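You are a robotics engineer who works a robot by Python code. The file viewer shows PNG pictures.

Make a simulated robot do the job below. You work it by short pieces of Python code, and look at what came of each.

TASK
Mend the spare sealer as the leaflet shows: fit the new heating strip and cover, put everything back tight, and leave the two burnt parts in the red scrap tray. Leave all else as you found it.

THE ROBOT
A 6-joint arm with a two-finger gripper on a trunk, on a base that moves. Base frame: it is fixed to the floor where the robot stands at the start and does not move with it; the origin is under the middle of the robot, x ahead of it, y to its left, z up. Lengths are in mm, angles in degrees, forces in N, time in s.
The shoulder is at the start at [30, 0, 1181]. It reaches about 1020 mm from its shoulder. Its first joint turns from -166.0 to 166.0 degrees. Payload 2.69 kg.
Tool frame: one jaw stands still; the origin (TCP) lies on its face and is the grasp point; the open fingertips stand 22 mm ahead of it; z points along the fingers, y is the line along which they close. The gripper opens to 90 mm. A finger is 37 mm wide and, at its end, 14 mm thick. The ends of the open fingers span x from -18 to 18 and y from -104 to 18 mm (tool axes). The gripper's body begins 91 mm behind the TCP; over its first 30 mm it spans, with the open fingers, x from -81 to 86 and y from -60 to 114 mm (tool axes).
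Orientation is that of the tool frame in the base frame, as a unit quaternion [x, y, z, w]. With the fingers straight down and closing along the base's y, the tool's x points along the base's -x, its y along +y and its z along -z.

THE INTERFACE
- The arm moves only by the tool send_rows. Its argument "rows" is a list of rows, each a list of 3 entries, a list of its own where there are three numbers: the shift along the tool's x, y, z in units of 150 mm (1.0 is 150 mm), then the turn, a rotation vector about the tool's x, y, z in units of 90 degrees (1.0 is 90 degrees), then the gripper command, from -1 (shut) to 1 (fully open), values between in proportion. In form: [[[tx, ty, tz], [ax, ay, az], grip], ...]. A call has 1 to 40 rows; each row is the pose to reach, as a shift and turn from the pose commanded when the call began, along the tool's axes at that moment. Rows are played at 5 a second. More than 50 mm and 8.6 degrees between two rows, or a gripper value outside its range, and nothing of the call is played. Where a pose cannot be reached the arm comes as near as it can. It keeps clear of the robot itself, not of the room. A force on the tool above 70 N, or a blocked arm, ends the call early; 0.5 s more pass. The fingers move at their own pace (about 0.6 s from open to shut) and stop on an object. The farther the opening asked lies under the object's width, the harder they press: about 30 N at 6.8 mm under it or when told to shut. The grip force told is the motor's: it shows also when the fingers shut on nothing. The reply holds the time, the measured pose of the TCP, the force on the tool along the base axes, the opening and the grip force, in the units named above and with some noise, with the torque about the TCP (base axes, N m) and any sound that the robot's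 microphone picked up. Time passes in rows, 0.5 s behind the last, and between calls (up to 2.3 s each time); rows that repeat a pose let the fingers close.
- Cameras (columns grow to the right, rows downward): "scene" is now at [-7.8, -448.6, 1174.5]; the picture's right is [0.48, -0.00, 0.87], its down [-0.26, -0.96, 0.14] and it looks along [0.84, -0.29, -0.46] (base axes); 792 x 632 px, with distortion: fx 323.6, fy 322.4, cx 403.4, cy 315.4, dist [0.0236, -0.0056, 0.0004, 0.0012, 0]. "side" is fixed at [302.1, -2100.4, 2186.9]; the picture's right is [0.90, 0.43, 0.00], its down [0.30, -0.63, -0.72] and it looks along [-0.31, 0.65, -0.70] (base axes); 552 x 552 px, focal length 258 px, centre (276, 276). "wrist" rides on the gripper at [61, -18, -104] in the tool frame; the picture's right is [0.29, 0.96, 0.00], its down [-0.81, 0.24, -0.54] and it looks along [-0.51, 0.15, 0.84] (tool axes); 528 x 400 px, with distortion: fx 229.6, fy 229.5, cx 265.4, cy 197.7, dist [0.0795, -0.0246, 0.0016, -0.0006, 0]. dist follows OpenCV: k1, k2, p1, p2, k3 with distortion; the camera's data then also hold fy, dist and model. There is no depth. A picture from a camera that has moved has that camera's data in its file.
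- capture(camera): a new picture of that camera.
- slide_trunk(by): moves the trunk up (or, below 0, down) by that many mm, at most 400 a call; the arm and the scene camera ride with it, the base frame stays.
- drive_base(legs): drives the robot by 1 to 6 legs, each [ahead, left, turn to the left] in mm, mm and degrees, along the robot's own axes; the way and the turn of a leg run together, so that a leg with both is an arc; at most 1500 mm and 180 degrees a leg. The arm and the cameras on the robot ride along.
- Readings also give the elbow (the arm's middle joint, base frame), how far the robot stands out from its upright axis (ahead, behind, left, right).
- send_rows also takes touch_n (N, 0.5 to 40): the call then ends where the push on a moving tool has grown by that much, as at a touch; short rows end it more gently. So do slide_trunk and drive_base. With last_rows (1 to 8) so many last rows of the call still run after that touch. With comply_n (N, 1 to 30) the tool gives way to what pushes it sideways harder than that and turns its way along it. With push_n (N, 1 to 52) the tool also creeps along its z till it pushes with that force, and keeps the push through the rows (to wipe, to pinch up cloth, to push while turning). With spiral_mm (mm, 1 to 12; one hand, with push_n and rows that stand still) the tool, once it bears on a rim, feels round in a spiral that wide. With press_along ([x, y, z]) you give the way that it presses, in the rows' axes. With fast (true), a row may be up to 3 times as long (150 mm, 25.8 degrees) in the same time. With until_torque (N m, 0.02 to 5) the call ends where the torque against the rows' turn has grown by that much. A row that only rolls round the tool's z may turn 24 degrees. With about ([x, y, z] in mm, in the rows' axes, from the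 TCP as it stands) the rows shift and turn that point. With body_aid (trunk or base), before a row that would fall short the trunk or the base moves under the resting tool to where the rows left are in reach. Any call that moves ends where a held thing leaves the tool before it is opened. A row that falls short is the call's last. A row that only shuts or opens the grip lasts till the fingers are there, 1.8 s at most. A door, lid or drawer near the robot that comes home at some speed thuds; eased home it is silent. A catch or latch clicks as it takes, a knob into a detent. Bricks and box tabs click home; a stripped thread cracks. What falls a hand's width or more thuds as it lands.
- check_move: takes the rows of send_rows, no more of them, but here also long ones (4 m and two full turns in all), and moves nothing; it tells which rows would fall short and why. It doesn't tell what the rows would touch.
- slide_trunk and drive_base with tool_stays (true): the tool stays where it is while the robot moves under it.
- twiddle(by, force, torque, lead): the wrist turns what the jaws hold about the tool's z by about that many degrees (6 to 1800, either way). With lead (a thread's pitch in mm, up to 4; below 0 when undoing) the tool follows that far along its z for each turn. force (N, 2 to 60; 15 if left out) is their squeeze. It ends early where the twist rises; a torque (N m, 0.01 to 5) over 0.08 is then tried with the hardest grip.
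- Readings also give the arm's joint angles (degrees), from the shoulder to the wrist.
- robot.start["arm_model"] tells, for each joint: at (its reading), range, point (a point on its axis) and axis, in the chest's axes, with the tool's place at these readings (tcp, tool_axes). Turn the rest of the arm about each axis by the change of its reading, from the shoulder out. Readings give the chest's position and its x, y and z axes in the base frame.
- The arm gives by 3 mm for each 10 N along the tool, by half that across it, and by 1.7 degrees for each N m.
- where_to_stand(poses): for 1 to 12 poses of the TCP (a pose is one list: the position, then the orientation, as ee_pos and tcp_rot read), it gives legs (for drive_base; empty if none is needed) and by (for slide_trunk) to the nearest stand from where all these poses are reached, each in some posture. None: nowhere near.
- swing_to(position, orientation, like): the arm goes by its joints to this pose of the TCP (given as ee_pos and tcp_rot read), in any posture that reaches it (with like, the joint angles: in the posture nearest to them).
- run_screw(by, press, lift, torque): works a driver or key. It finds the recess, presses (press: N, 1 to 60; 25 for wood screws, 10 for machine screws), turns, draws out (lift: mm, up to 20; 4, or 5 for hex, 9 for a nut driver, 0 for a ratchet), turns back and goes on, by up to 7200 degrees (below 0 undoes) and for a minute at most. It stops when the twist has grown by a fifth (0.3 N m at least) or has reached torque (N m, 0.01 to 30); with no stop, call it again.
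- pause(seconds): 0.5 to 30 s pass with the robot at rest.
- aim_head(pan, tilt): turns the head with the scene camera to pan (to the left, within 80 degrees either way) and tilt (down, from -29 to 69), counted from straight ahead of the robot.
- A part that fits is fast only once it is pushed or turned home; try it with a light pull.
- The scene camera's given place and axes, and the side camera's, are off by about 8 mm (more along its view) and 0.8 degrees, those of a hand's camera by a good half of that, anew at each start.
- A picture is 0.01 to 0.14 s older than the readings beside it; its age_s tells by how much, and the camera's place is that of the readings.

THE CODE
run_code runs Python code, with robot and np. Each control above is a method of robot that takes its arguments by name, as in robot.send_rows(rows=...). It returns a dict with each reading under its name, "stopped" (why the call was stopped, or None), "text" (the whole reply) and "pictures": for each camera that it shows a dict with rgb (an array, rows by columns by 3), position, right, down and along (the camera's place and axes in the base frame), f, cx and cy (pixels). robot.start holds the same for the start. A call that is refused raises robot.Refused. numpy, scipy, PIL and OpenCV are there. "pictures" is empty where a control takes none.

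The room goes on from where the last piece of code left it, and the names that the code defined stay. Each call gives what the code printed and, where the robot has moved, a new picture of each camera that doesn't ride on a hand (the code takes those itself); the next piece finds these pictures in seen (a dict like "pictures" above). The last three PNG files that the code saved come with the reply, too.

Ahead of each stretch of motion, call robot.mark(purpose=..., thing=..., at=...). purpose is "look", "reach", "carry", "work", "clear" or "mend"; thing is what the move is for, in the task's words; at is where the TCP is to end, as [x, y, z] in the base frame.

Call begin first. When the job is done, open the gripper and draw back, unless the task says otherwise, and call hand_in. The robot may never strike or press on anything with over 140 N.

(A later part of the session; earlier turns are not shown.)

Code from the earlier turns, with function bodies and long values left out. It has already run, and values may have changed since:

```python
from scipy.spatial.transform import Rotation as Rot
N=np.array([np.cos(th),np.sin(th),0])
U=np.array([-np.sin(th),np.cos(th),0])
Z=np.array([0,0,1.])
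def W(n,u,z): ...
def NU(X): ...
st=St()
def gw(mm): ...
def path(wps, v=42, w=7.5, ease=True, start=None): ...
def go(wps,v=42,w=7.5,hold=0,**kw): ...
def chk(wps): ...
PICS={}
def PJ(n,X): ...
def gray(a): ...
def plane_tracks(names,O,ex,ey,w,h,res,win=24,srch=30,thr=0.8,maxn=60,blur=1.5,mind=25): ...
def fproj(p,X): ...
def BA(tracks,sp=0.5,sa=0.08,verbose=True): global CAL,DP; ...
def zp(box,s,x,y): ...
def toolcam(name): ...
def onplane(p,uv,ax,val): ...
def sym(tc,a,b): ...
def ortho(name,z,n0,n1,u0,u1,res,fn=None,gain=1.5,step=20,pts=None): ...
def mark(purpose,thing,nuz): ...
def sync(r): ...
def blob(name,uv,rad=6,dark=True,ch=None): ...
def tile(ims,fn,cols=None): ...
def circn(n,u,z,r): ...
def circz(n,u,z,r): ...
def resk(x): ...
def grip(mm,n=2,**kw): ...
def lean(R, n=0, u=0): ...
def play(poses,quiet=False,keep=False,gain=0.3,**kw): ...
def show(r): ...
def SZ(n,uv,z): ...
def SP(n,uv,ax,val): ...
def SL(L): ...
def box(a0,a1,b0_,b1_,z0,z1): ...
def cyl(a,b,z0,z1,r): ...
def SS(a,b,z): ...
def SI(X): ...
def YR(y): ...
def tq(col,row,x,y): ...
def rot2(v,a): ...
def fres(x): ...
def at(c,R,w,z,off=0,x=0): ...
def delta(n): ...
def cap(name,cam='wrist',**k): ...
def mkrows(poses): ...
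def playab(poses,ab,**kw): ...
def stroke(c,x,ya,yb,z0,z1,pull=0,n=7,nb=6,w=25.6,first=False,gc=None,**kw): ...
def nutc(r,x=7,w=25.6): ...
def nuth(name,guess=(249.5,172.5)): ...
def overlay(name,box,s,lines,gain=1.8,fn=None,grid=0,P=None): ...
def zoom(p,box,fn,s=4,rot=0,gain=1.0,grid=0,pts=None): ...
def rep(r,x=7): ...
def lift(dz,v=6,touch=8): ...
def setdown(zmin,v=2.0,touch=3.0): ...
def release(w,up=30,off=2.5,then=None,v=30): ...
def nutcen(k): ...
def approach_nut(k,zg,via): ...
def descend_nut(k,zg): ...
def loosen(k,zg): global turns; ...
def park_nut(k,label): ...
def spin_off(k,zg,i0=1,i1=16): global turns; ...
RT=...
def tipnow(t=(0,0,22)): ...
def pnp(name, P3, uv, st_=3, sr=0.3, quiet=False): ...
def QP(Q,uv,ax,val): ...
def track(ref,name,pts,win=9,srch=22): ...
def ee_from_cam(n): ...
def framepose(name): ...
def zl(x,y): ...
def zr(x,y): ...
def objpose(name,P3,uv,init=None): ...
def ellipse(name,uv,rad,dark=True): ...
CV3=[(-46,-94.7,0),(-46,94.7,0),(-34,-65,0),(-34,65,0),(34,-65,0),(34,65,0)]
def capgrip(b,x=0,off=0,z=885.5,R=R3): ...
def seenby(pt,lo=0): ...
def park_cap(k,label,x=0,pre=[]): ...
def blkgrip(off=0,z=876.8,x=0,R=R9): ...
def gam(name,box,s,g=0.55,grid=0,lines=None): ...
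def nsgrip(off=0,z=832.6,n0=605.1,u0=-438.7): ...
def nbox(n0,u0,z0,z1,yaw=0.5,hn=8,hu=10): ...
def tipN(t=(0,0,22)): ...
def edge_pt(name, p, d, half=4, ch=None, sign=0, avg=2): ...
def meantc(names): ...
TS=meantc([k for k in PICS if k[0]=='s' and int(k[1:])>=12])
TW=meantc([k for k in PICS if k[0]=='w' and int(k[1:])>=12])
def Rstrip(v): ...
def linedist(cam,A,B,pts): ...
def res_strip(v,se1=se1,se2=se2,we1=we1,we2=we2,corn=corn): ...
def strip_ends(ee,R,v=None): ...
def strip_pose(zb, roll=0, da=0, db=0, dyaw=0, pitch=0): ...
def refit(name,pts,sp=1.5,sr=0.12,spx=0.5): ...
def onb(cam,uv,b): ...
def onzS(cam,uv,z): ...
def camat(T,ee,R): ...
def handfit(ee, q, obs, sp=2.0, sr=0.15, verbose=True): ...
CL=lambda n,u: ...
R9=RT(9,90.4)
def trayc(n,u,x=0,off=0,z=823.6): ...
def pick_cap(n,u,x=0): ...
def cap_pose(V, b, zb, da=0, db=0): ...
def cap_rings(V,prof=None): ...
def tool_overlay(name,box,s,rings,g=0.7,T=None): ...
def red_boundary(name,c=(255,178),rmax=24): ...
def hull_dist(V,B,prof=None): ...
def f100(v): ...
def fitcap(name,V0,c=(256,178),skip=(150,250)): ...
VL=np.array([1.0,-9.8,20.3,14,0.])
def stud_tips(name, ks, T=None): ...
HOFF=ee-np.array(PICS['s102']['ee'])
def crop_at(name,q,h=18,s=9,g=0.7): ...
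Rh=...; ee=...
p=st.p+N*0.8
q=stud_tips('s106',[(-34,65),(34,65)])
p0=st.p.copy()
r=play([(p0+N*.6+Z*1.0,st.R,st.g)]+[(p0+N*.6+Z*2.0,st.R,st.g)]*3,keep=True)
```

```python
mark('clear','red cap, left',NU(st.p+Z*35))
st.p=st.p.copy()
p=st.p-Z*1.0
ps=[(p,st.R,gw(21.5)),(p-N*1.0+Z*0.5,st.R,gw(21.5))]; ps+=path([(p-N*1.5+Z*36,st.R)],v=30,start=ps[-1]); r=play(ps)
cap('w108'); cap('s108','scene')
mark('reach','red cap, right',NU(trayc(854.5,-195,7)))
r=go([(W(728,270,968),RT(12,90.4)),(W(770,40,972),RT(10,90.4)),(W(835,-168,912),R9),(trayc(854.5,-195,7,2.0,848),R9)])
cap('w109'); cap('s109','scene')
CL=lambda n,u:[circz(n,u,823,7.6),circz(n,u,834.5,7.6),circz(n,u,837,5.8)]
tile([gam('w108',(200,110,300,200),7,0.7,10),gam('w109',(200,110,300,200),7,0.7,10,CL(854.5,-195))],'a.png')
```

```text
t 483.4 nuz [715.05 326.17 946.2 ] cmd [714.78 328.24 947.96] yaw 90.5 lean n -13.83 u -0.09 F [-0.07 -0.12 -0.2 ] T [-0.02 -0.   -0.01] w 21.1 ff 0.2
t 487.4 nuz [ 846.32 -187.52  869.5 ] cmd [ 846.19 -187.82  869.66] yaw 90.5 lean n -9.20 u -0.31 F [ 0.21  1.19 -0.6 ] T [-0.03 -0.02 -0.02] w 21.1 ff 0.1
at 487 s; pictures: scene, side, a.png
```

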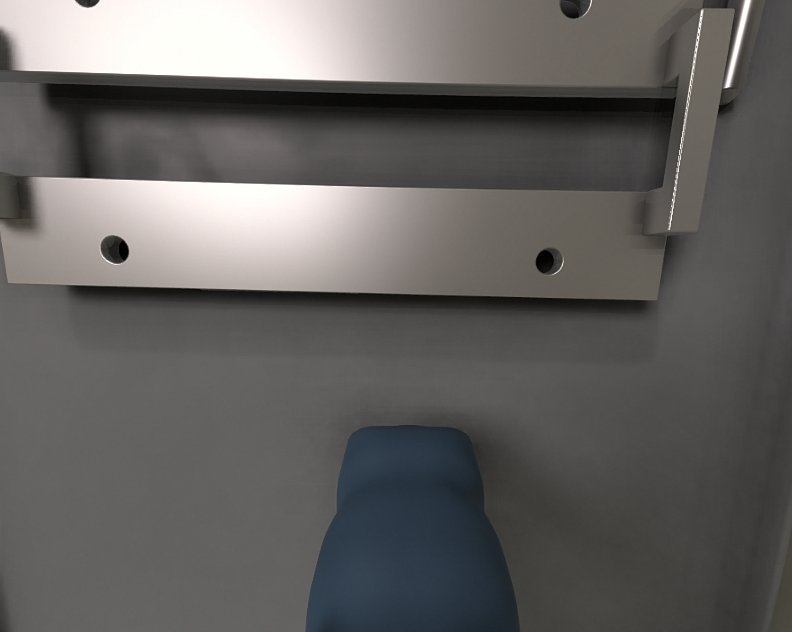

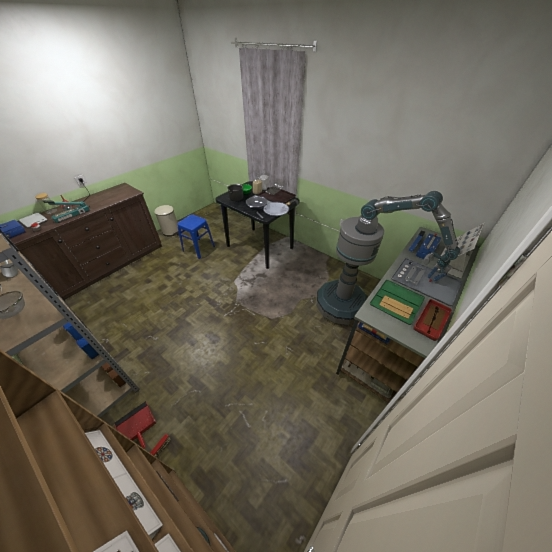

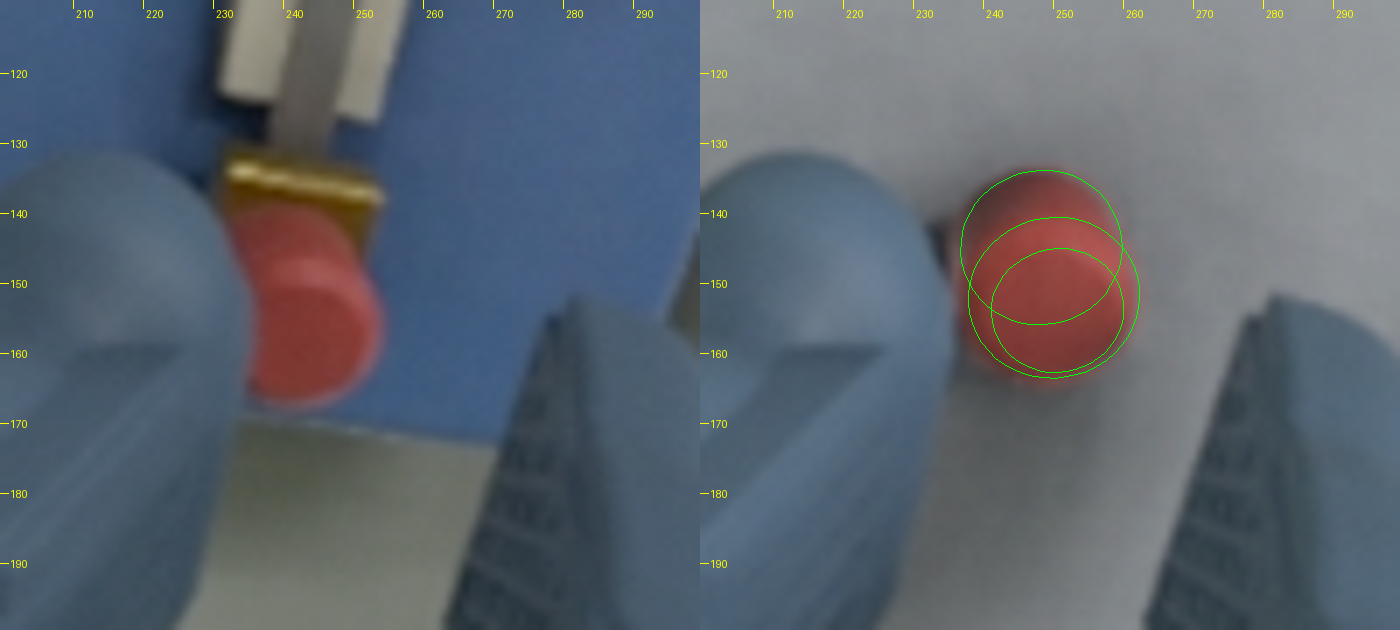

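```python
r=go([(trayc(855.2,-195,7,1.6,827),R9,gw(21.5))],v=12,touch_n=5,quiet=True)
if not r['stopped']: r=go([(trayc(855.2,-195,7,1.6,822.3),R9)],v=2.5,touch_n=2.0); print(tipN((7,0,22)))
cap('w110')
V=fitcap('w110',np.array([7,-10,20.7,9,0]),c=(255,167),skip=(400,401))
tile([tool_overlay('w110',(215,130,305,210),8,cap_rings(V))],'a.png')
```

```text
t 489.9 nuz [ 848.49 -189.13  845.8 ] cmd [ 847.28 -187.88  845.78] yaw 90.5 lean n -9.22 u -0.15 F [ 0.   -0.41  1.2 ] T [0.03 0.02 0.02] w 21.1 ff 0.0
   >> stopped in row 3: the force on the tool changed by as much as was asked; the commanded pose now lies on the row's line, as far along as the tool got
[ 845.03 -196.19  824.09]
w110 [ 7.44 -8.74 20.7  -0.27  0.  ] -0.52 0.48
at 490 s; pictures: scene, side, a.png
```

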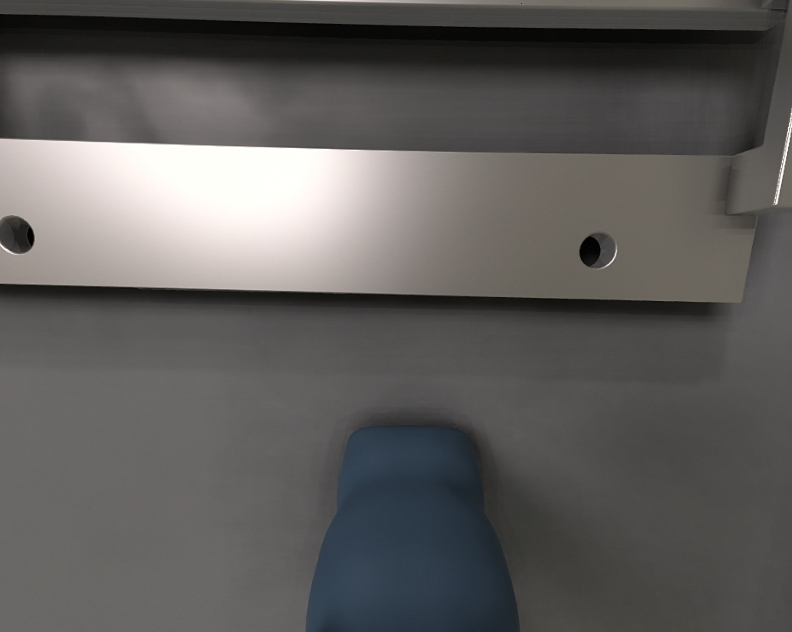

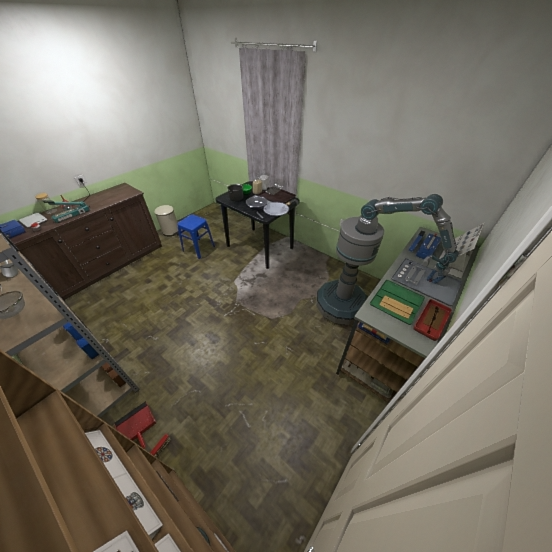

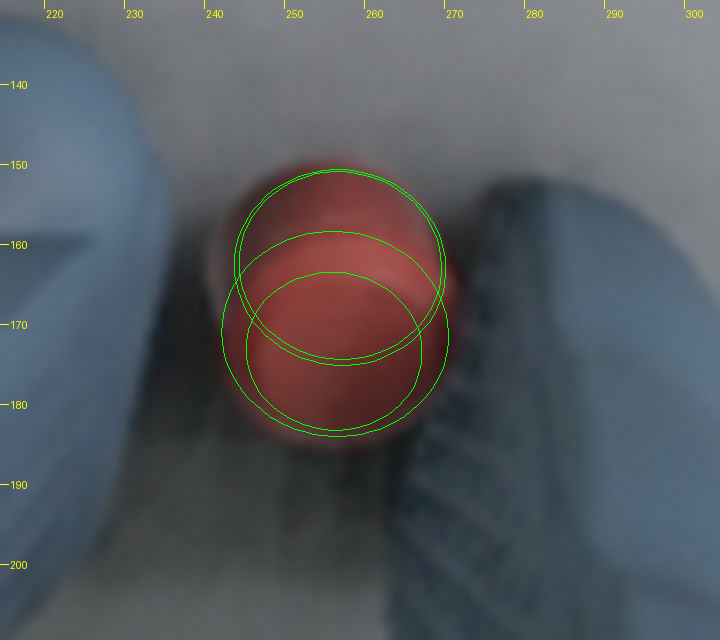

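```python
gap=2.0
p=st.p+N*gap+Z*0.1
r=play([(st.p+N*gap*0.7+Z*0.2,st.R,gw(21.5)),(p,st.R,gw(21.5)),(p,st.R,gw(18)),(p,st.R,gw(6)),(p,st.R,gw(6))],keep=True); print(tipN())
cap('w111')
if 13<r['grip_width']<15.5:
    VR=np.array([7.5,-8.8,20.4,12.5,0.])
    p,Rc_=cap_pose(VR,-115,908,da=-1.0)
    mark('carry','red cap, right',NU(p-Z*19))
    r=go([(st.p+Z*25,st.R),(W(822,-140,925),st.R),(W(748,20,975),RT(11,90.5)),(p+Z*42+U*1,Rc_),(p,Rc_)])
cap('w112'); cap('s112','scene')
q=stud_tips('s112',[(-34,-65),(34,-65)]); print(q)
tile([gam(n,(225,135,295,200),7,0.7,10) for n in('w110','w111','w112')]+[crop_at('s112',x,s=12) for x in q],'a.png',cols=3)
```

```text
t 491.6 nuz [ 850.11 -187.79  846.9 ] cmd [ 849.28 -187.88  845.88] yaw 90.6 lean n -8.74 u -0.08 F [ 0.46 -0.6   0.4 ] T [ 0.05 -0.01 -0.03] w 13.8 ff 23.4
   >> mean force: [-0.12, 0.22, -0.14]
[ 846.77 -187.82  825.16]
t 494.9 nuz [719.69 107.04 931.1 ] cmd [719.18 105.75 930.2 ] yaw 91.0 lean n -12.52 u -0.13 F [-0.44  0.09 -0.1 ] T [ 0.01  0.03 -0.01] w 13.8 ff 23.6
[array([537.2 , 373.29]), array([527.09, 564.57])]
at 495 s; pictures: scene, side, a.png
```

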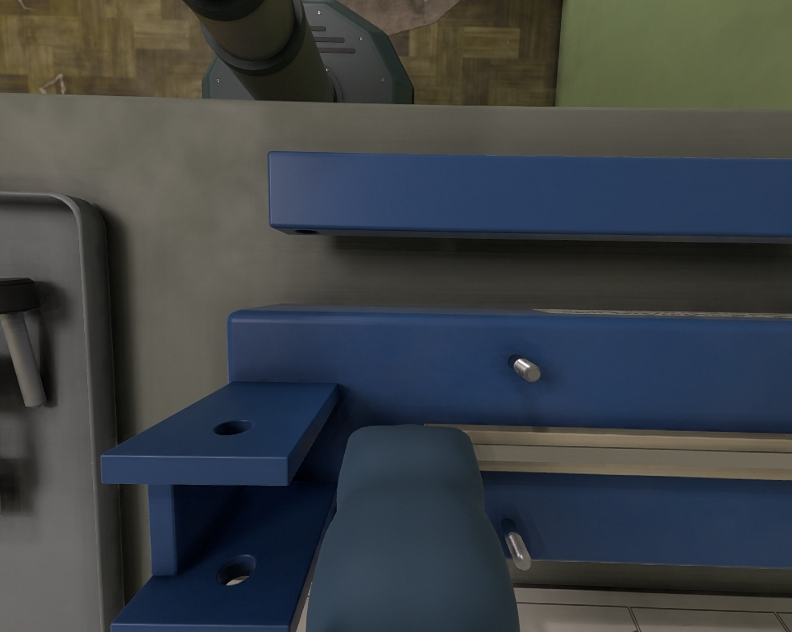

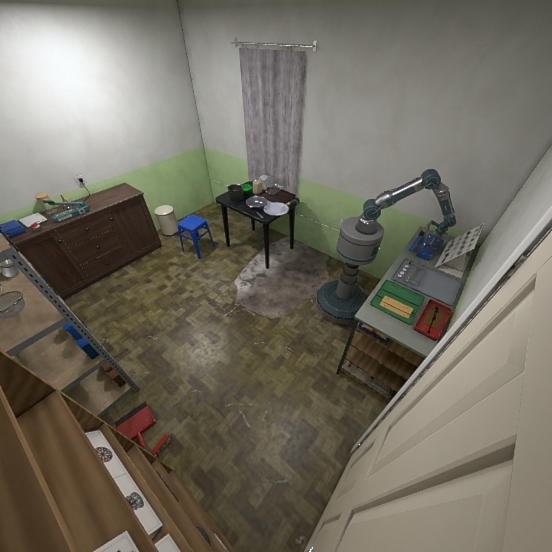

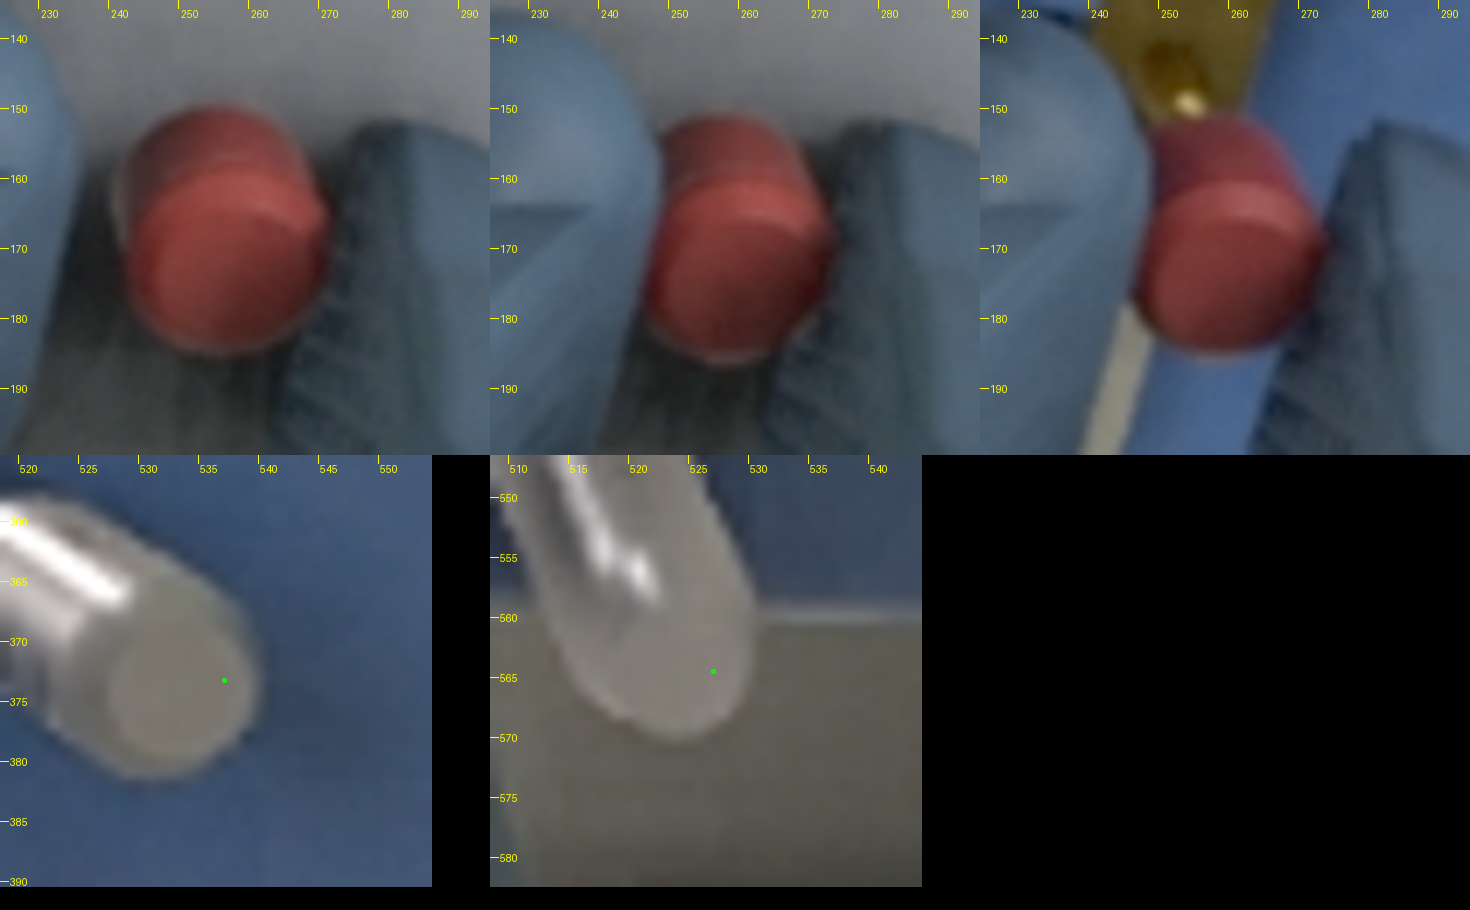

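```python
ee,Rh=handfit(PICS['s112']['ee'],PICS['s112']['q'],[(TS,(-34,-65,893.8),(533.6,374.2),.5),(TS,(34,-65,893.8),(524.0,564.6),.5)])
VR=np.array([7.2,-8.6,20.4,12.5,0.])
m=SI(ee+Rh.apply(VR[:3])); print('mouth',m.round(2))
cw=camat(TW,ee,Rh); print('post tip',onzS(cw,(254,149.5),896).round(1))
HOFF=ee-np.array(PICS['s112']['ee'])
p=st.p+N*(0-m[0])+U*(-115-m[1])
r=go([(p-Z*5,st.R),(p-Z*(m[2]-899),st.R)],v=3.5,touch_n=2.5,keep=True)
cap('w113'); cap('s113','scene')
q=stud_tips('s113',[(-34,-65),(34,-65)]); print(q)
print('mouth',SI(np.array(r['ee_pos'])+HOFF+Rot.from_quat(r['tcp_rot']).apply(VR[:3])).round(2))
tile([crop_at('s113',x) for x in q]+[gam('w113',(235,130,285,190),6,0.7,10)],'a.png')
```

```text
hand shift [ 0.68 -0.43  0.05] rot [-0.    0.01 -0.03] res [ 0.2  0.  -0.2 -0. ]
mouth [   0.22 -113.25  909.36]
post tip [   0.5 -116.1  896. ]
t 496.3 nuz [718.86 103.42 921.2 ] cmd [718.96 104.01 919.84] yaw 91.1 lean n -12.44 u -0.05 F [-0.15  0.58  0.3 ] T [-0.02 -0.   -0.01] w 13.8 ff 23.9
[array([558.53, 386.27]), array([546.12, 594.06])]
mouth [  -0.58 -116.82  899.45]
at 496 s; pictures: scene, side, a.png
```

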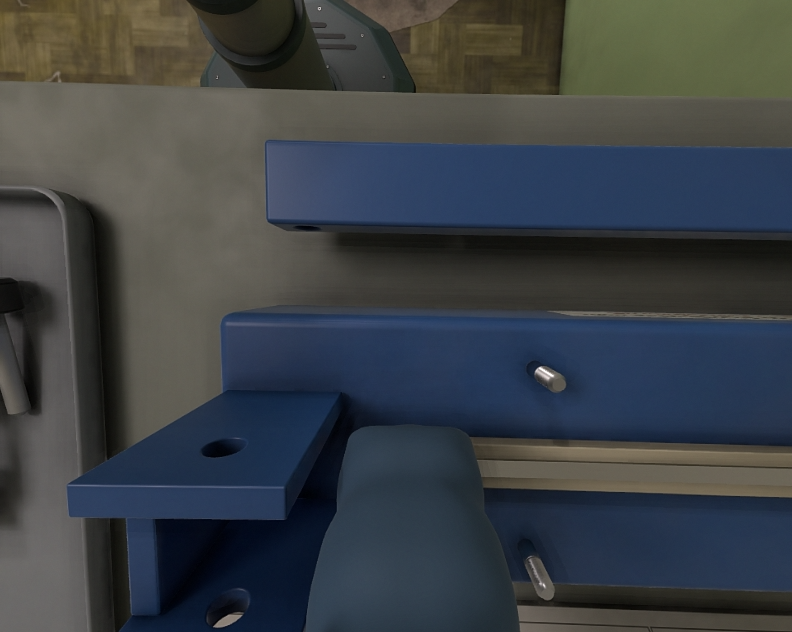

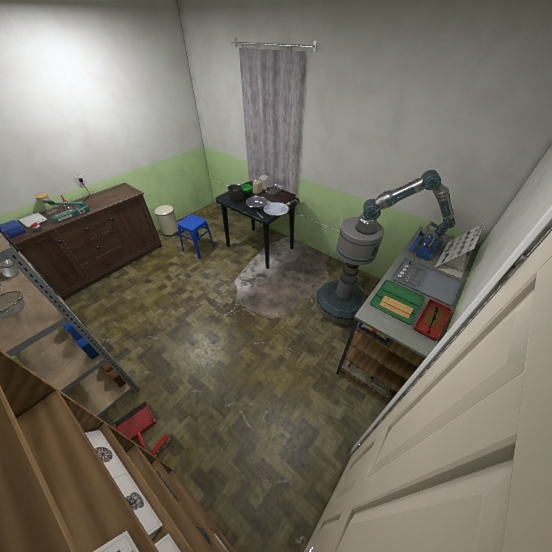

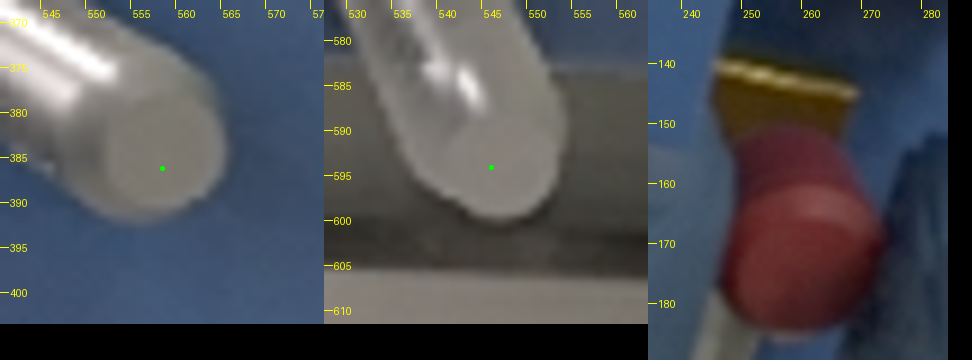

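```python
ee,Rh=handfit(PICS['s113']['ee'],PICS['s113']['q'],[(TS,(-34,-65,893.8),(558.7,384.7),.5),(TS,(34,-65,893.8),(547.2,593.6),.5)])
m=SI(ee+Rh.apply(VR[:3])); print('mouth',m.round(2)); HOFF=ee-np.array(PICS['s113']['ee'])
mark('work','red cap, right',NU(st.p-Z*10))
p=st.p+N*(0-m[0])+U*(-115.2-m[1])
r=go([(p-Z*0.7,st.R),(p-Z*14,st.R)],v=2.2,touch_n=9,keep=True)
cap('w114'); cap('s114','scene')
print('mouth',SI(np.array(r['ee_pos'])+HOFF+Rot.from_quat(r['tcp_rot']).apply(VR[:3])).round(2))
q=stud_tips('s114',[(-34,-65),(34,-65)]); print(q)
tile([crop_at('s114',x) for x in q]+[gam('w114',(235,130,285,190),6,0.7,10)],'a.png')
```

```text
hand shift [ 1.2  -0.4  -0.31] rot [-0.    0.05 -0.1 ] res [ 0.5  0.1 -0.6 -0.1]
mouth [  -0.09 -116.81  899.09]
t 498.4 nuz [717.57 104.85 911.7 ] cmd [719.04 105.62 911.7 ] yaw 91.1 lean n -12.35 u -0.12 F [-0.05  0.61 -1.7 ] T [-0.05 -0.04  0.  ] w 13.8 ff 23.2
   >> heard: snap
   >> stopped in row 8: the force on the tool changed by as much as was asked; the commanded pose now lies on the row's line, as far along as the tool got
mouth [  -1.31 -115.4   889.6 ]
[array([570.51, 400.13]), array([556.03, 628.9 ])]
at 498 s; pictures: scene, side, a.png
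```

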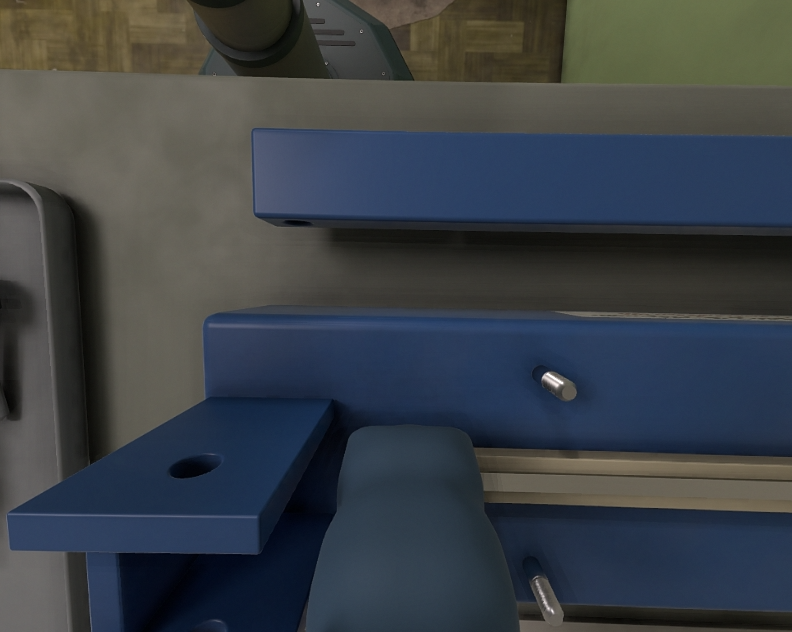

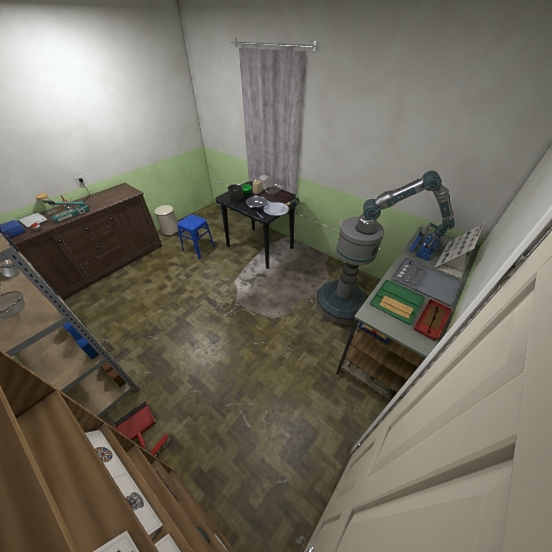

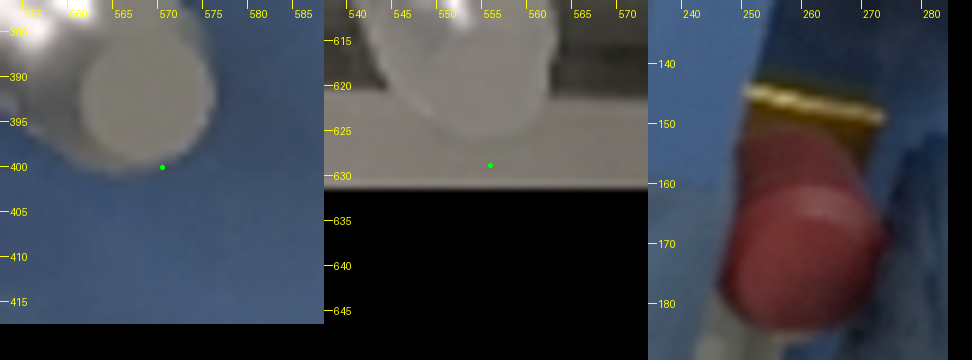

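```python
p0=st.p.copy()
r=play([(p0-Z*2,st.R,st.g),(p0-Z*4.5,st.R,st.g),(p0-Z*4.5,st.R,st.g)],keep=True)
cap('s115','scene')
r=play([(p0-Z*1.5,st.R,st.g)]+[(p0+Z*1.0,st.R,st.g)]*3,keep=True)
cap('w116'); cap('s116','scene')
q=stud_tips('s116',[(-34,-65)])[0]
tile([gam(n,(550,375,590,415),8,0.7,5) for n in('s114','s115','s116')]+[gam('w116',(235,130,285,190),6,0.7,10)],'a.png')
```

```text
t 499.1 nuz [717.54 104.94 911.7 ] cmd [719.04 105.62 907.2 ] yaw 91.1 lean n -12.24 u -0.35 F [-1.21  0.31  8.4 ] T [-0.05 -0.01  0.02] w 13.8 ff 23.2
t 500.0 nuz [717.57 104.85 911.8 ] cmd [719.04 105.62 912.7 ] yaw 91.1 lean n -12.33 u -0.28 F [-0.22  0.46 -5.  ] T [ 0.02 -0.06 -0.02] w 13.8 ff 23.4
   >> mean force: [-0.08, 0.47, -4.07]
at 500 s; pictures: scene, side, a.png
```

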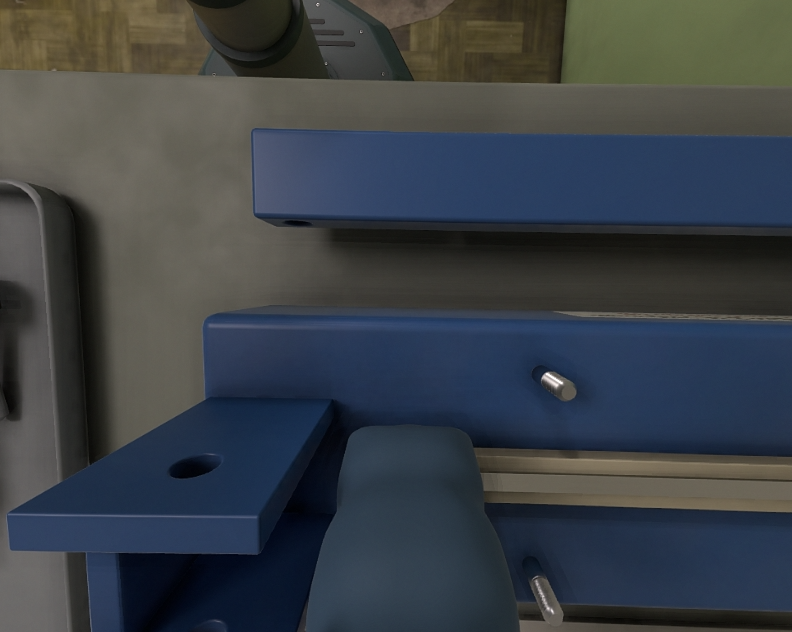

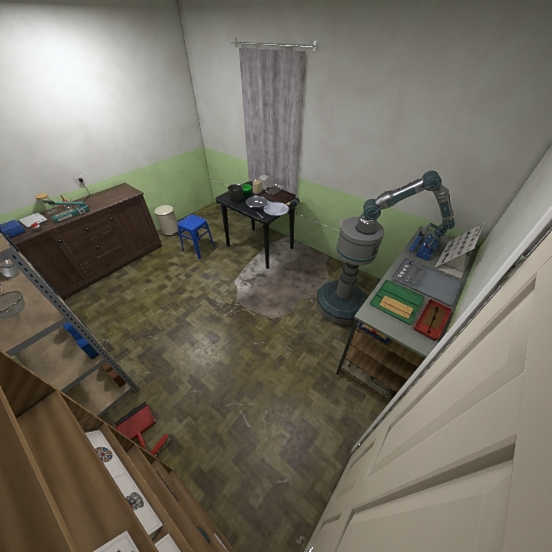

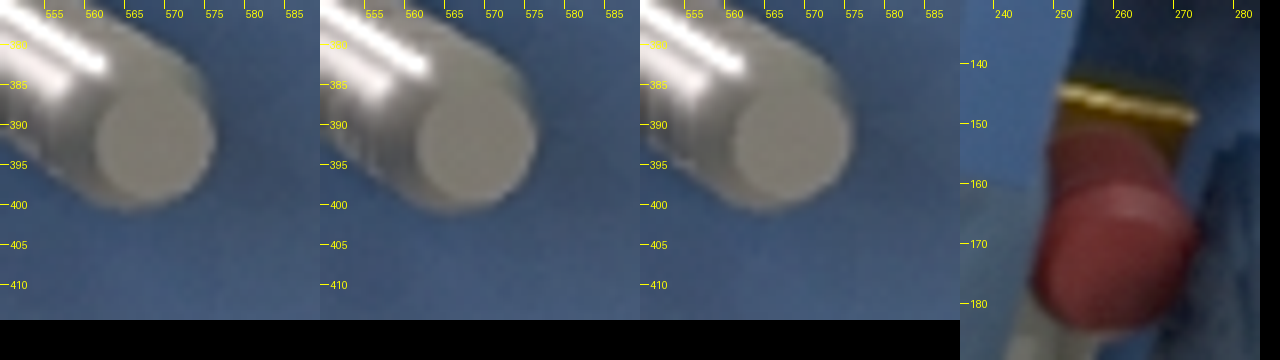

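```python
print(CV3)
hs=[blob('s87',uv,8) for uv in [(143,309.5),(260,311),(168.5,524.5),(275,537.5)]]; print(np.round(hs,1))
tile([gam('s87',(105,240,295,330),4,0.8,10),gam('s87',(140,505,310,600),4,0.8,10)],'a.png')
```

```text
[(-46, -94.7, 0), (-46, 94.7, 0), (-34, -65, 0), (-34, 65, 0), (34, -65, 0), (34, 65, 0)]
[[142.7 309.4]
 [259.7 311.3]
 [168.3 524.6]
 [274.8 537.2]]
at 500 s; pictures: a.png
```

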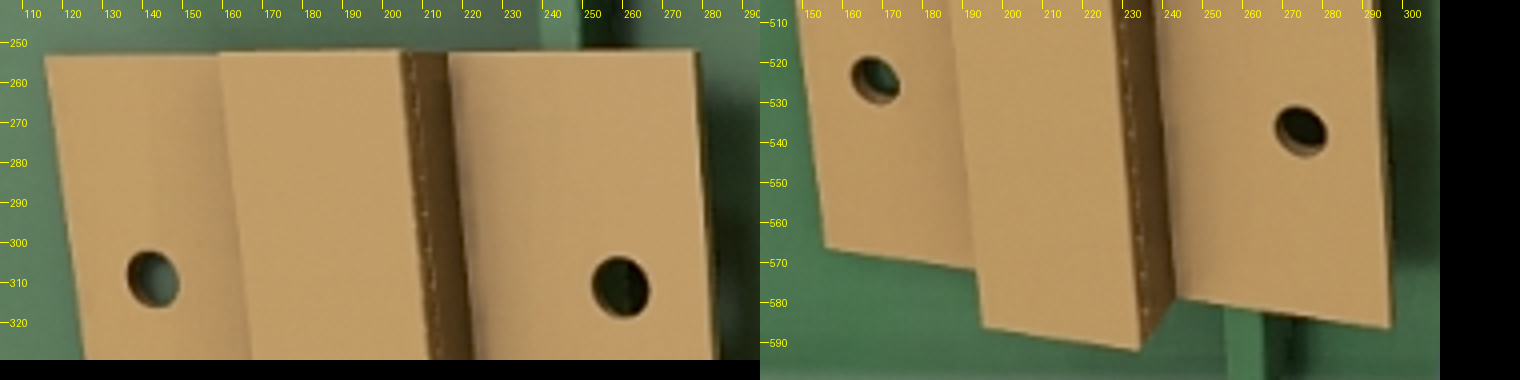

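```python
# cover frame: a across (here +a = -u side), b along (here +b = +n), c up from the flange's top
cvp=[((34,-65,0),(142.4,309.2)),((-34,-65,0),(259.5,311.2)),((34,65,0),(168.2,524.5)),((-34,65,0),(274.7,537.2)),
     ((46,-94.7,0),(115.6,253.2)),((-46,-94.7,0),(277.6,251.7)),((46,94.7,0),(155.5,566.3)),((-46,94.7,0),(296.5,586.5)),
     ((12.5,94.7,7.3),(194.8,586.2)),((-12.5,94.7,7.3),(234.3,592.2)),((-12.5,-94.7,7.3),(204.2,251.5)),((12.5,-94.7,7.3),(158.7,252.4))]
t,Rcv,e=objpose('s87',[c[0] for c in cvp],[c[1] for c in cvp]); print(NU(t).round(1),[NU(Rcv[:,i]).round(3) for i in range(3)],e.round(1))
print(np.degrees(np.arcsin(NU(Rcv[:,0])[2])),np.degrees(np.arctan2(NU(Rcv[:,1])[1],NU(Rcv[:,1])[0])),np.degrees(np.arcsin(NU(Rcv[:,1])[2])))
BNU=Rot.from_matrix(np.c_[N,U,Z])
def hand_on(tc,Rm,th,P,tp=(0,0,22)):
    # hand gripping a part whose frame is (tc,Rm) as it would lie on the sealer; fixed tip at part point P
    R=Rm*BNU.inv()*RT(th,90.35)
    return tc+Rm.apply(P)-R.apply(tp),R
CT,CR=t,Rot.from_matrix(Rcv)
for nm,Rm in (('yaw0',CR),('yaw180',CR*Rot.from_euler('z',180,degrees=True))):
    p,R=hand_on(CT,Rm,8.3,(-13.7,0,0.3)); print(nm,NU(p).round(1),NU(R.apply([0,0,1])).round(2),NU(R.apply([0,1,0])).round(2)); chk([(st.p+Z*60,st.R),(p+Z*80,R),(p,R)])
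print([l for l in st.last['text'].split('\n') if 'joint' in l])
```

```text
[ 749.4 -600.2  832. ] [array([ 0.03, -0.99, -0.15]), array([1.  , 0.03, 0.01]), array([-0.  , -0.15,  0.99])] [0.2 0.5 0.5 0.8 0.3 0.3 0.3 0.6 0.8 0.9 0.6 0.4]
-8.466269800005778 1.8531385942044214 0.33694685684452924
yaw0 [ 749.1 -593.   855.4] [-0.01  0.29 -0.96] [-0.04  0.96  0.29]
every row is in reach
yaw180 [ 749.7 -613.8  852.3] [ 0.01  0.   -1.  ] [ 0.04 -1.   -0.  ]
would fall short: row 2, 3 (row 2: joint 6 at its end (1 is at the shoulder); short by 230.0 mm and 30.0 degrees; another posture of the arm reaches the last pose; with body_aid the robot looks for a place from which the rows are in reach)
['joint angles: [-26.8, 46.0, 0.0, 101.2, 7.8, 44.0, -70.0]', "joints allow a turn about the tool's z of: [240.0, -100.0]"]
at 500 s; pictures: scene, side
```

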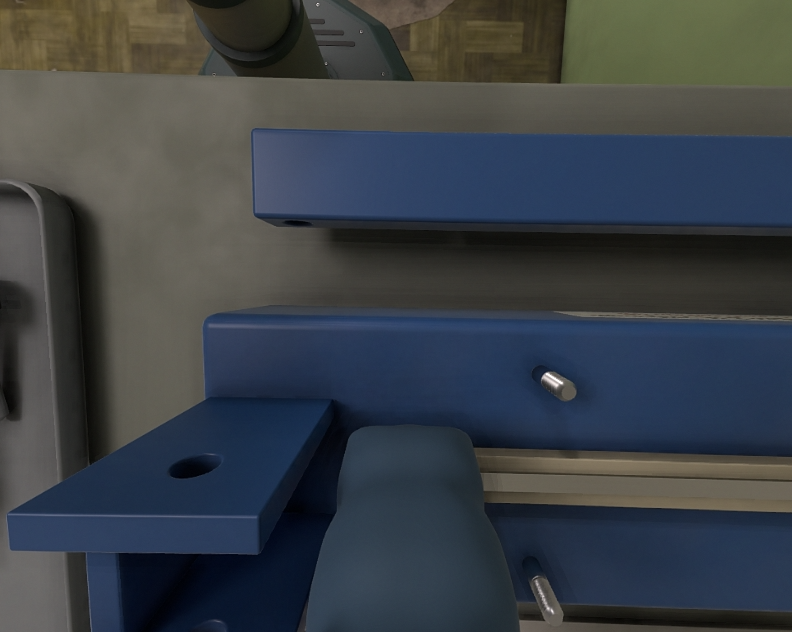

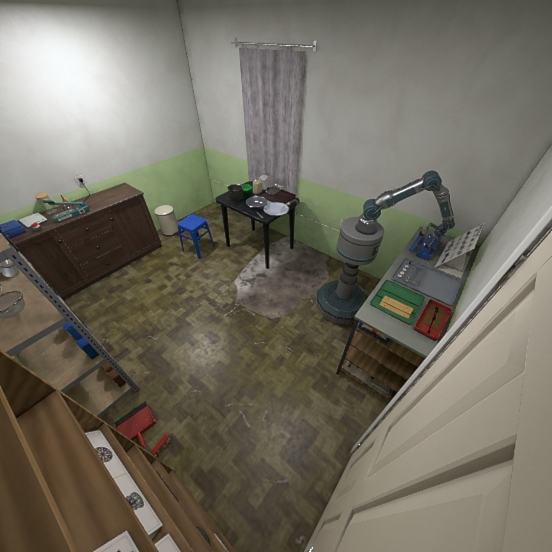

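```python
mark('clear','red cap, right',NU(st.p+Z*52))
p=st.p-Z*1.2
ps=[(p,st.R,gw(21.5)),(p-N*1.0+Z*0.5,st.R,gw(21.5))]; ps+=path([(p-N*1.5+Z*54,st.R)],v=30,start=ps[-1]); r=play(ps)
cap('w117'); cap('s117','scene')
pg,Rg=hand_on(CT,CR,8.3,(-13.7,0,0.3)); nrm=CR.apply([0,0,1])
mark('reach','new cover',NU(pg))
ph,_=hand_on(CT,CR,8.3,(-16,0,26))
r=go([(W(722,30,978),RT(12,83),gw(24)),(W(745,-480,940),RT(15,12),gw(30)),(ph+Z*18,Rg),(ph,Rg)],v=45)
cap('w118'); cap('s118','scene')
def CVL(tc,Rm):
    P=lambda L:[NU(tc+Rm.apply(q)) for q in L]
    out=[P([(-46,-94.7,0),(46,-94.7,0),(46,94.7,0),(-46,94.7,0),(-46,-94.7,0)])]
    out+=[P([(a,b,z) for b in np.linspace(-94.7,94.7,12)]) for a,z in((-12.5,0),(-12.5,7.3),(12.5,7.3),(12.5,0),(-46,0),(46,0))]
    return out[1:]+[P(circz(a,b,0,4)) for a in(-34,34) for b in(-65,65)]
tile([gam('w118',(130,0,400,260),3,0.9,0,CVL(CT,CR)),gam('s118',(0,232,792,632),1,0.8,0,CVL(CT,CR))],'a.png')
tile([gam('w117',(190,80,320,190),6,0.7,10)],'b.png')
```

```text
t 501.4 nuz [717.59 105.57 966.7 ] cmd [717.56 105.6  965.86] yaw 91.1 lean n -12.33 u -0.28 F [ 0.44 -0.09 -0.1 ] T [-0.03 -0.02 -0.01] w 21.3 ff 0.1
t 506.1 nuz [ 746.27 -595.62  880.  ] cmd [ 748.17 -594.86  880.81] yaw 2.8 lean n -0.12 u 17.07 F [ 0.14  0.24 -0.2 ] T [ 0.    0.   -0.02] w 29.2 ff 0.2
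at 506 s; pictures: scene, side, a.png, b.png
```

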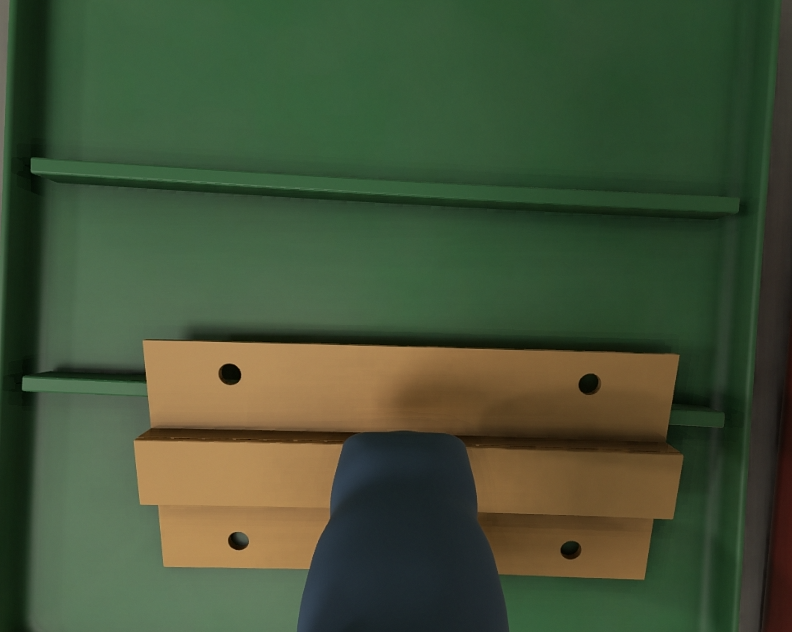

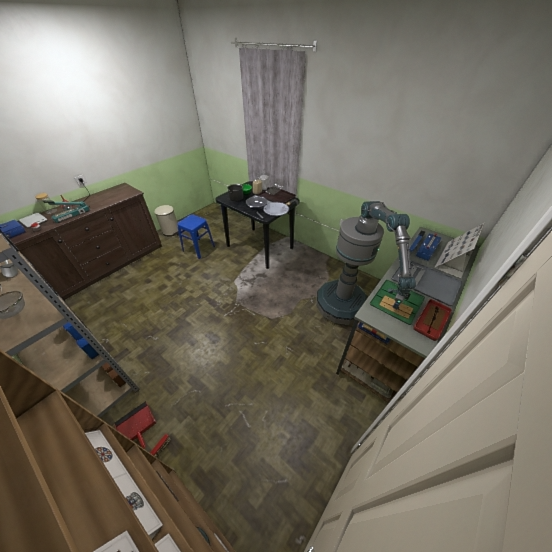

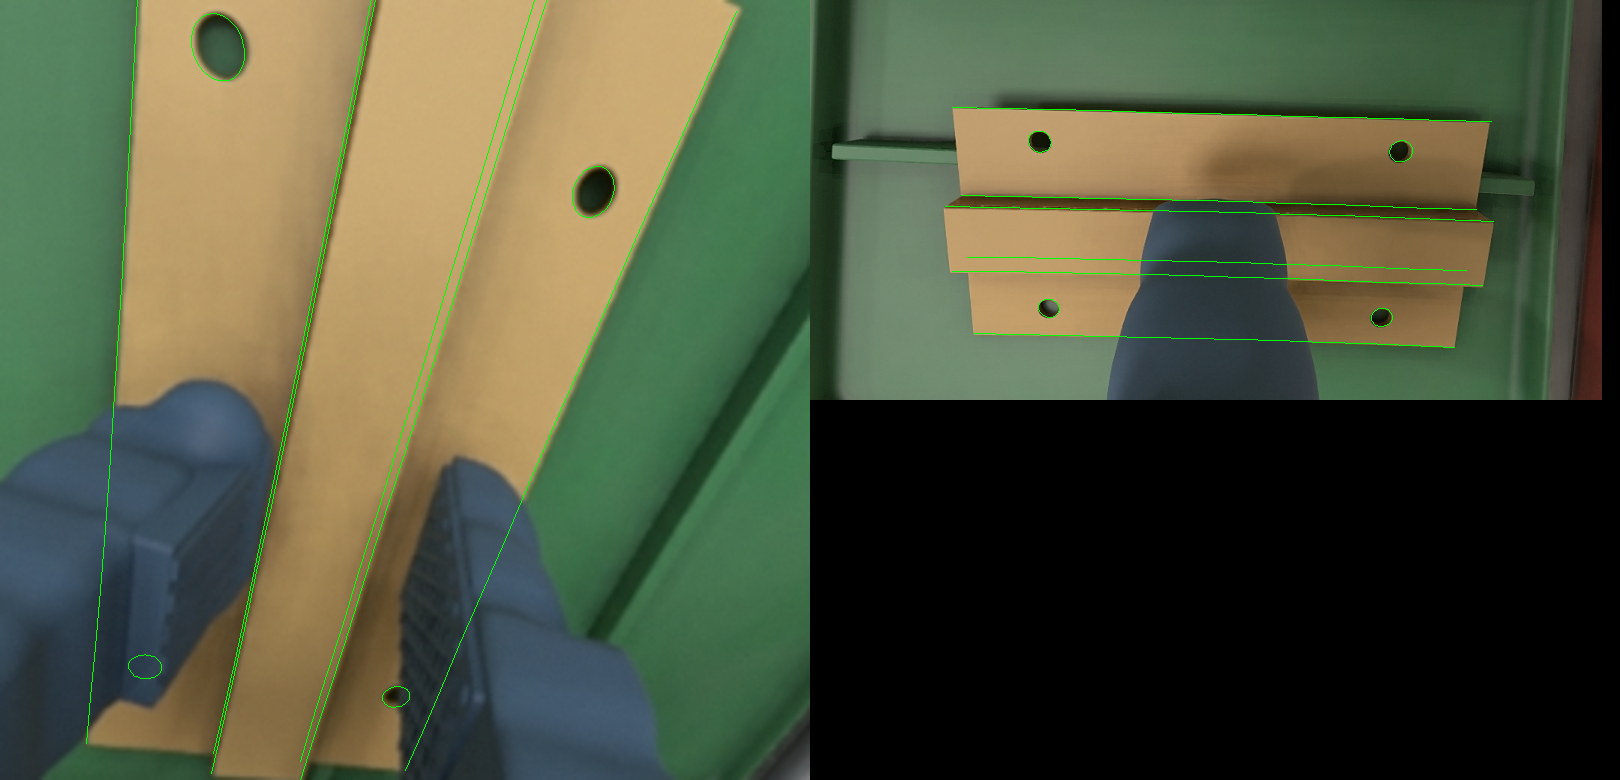

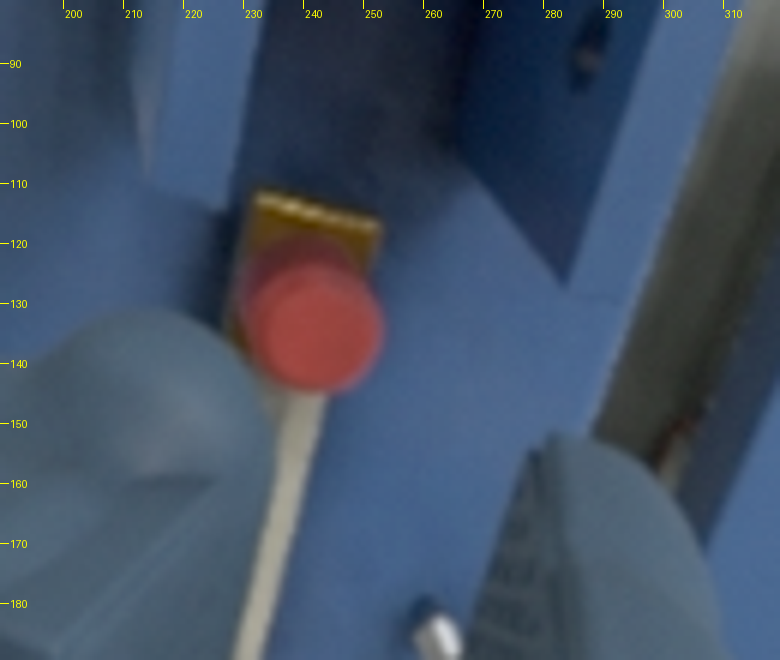

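```python
tcx=toolcam('s118'); print(tcx['position'].round(1),np.round(tcx['along'],3),np.round(TS['along'],3))
p1,_=hand_on(CT,CR,8.3,(-15.2,0,6)); p2,_=hand_on(CT,CR,8.3,(-15.0,0,-1.5))
r=go([(p1,Rg)],v=10,touch_n=4,quiet=True)
if not r['stopped']: r=go([(p2,Rg)],v=2.5,touch_n=2.0)
def tipC(): return CR.inv().apply(np.array(st.last['ee_pos'])+Rot.from_quat(st.last['tcp_rot']).apply([0,0,22])-CT).round(1)
print(tipC())
cap('w119'); cap('s119','scene')
tile([gam('w119',(180,100,320,230),5,0.9,10),gam('w64',(180,100,320,230),5,0.7,10)],'a.png')
```

```text
[ -0.8  72.5 -55.1] [ 0.01 -0.31  0.95] [ 0.01 -0.3   0.95]
t 508.8 nuz [ 750.89 -593.1   856.2 ] cmd [ 749.03 -591.79  856.35] yaw 2.9 lean n -0.14 u 17.08 F [ 1.26  0.74 -0.1 ] T [-0.    0.02  0.  ] w 29.2 ff 0.0
   >> stopped in row 5: the force on the tool changed by as much as was asked; the commanded pose now lies on the row's line, as far along as the tool got
[-13.8   1.9   1.1]
at 509 s; pictures: scene, side, a.png
```

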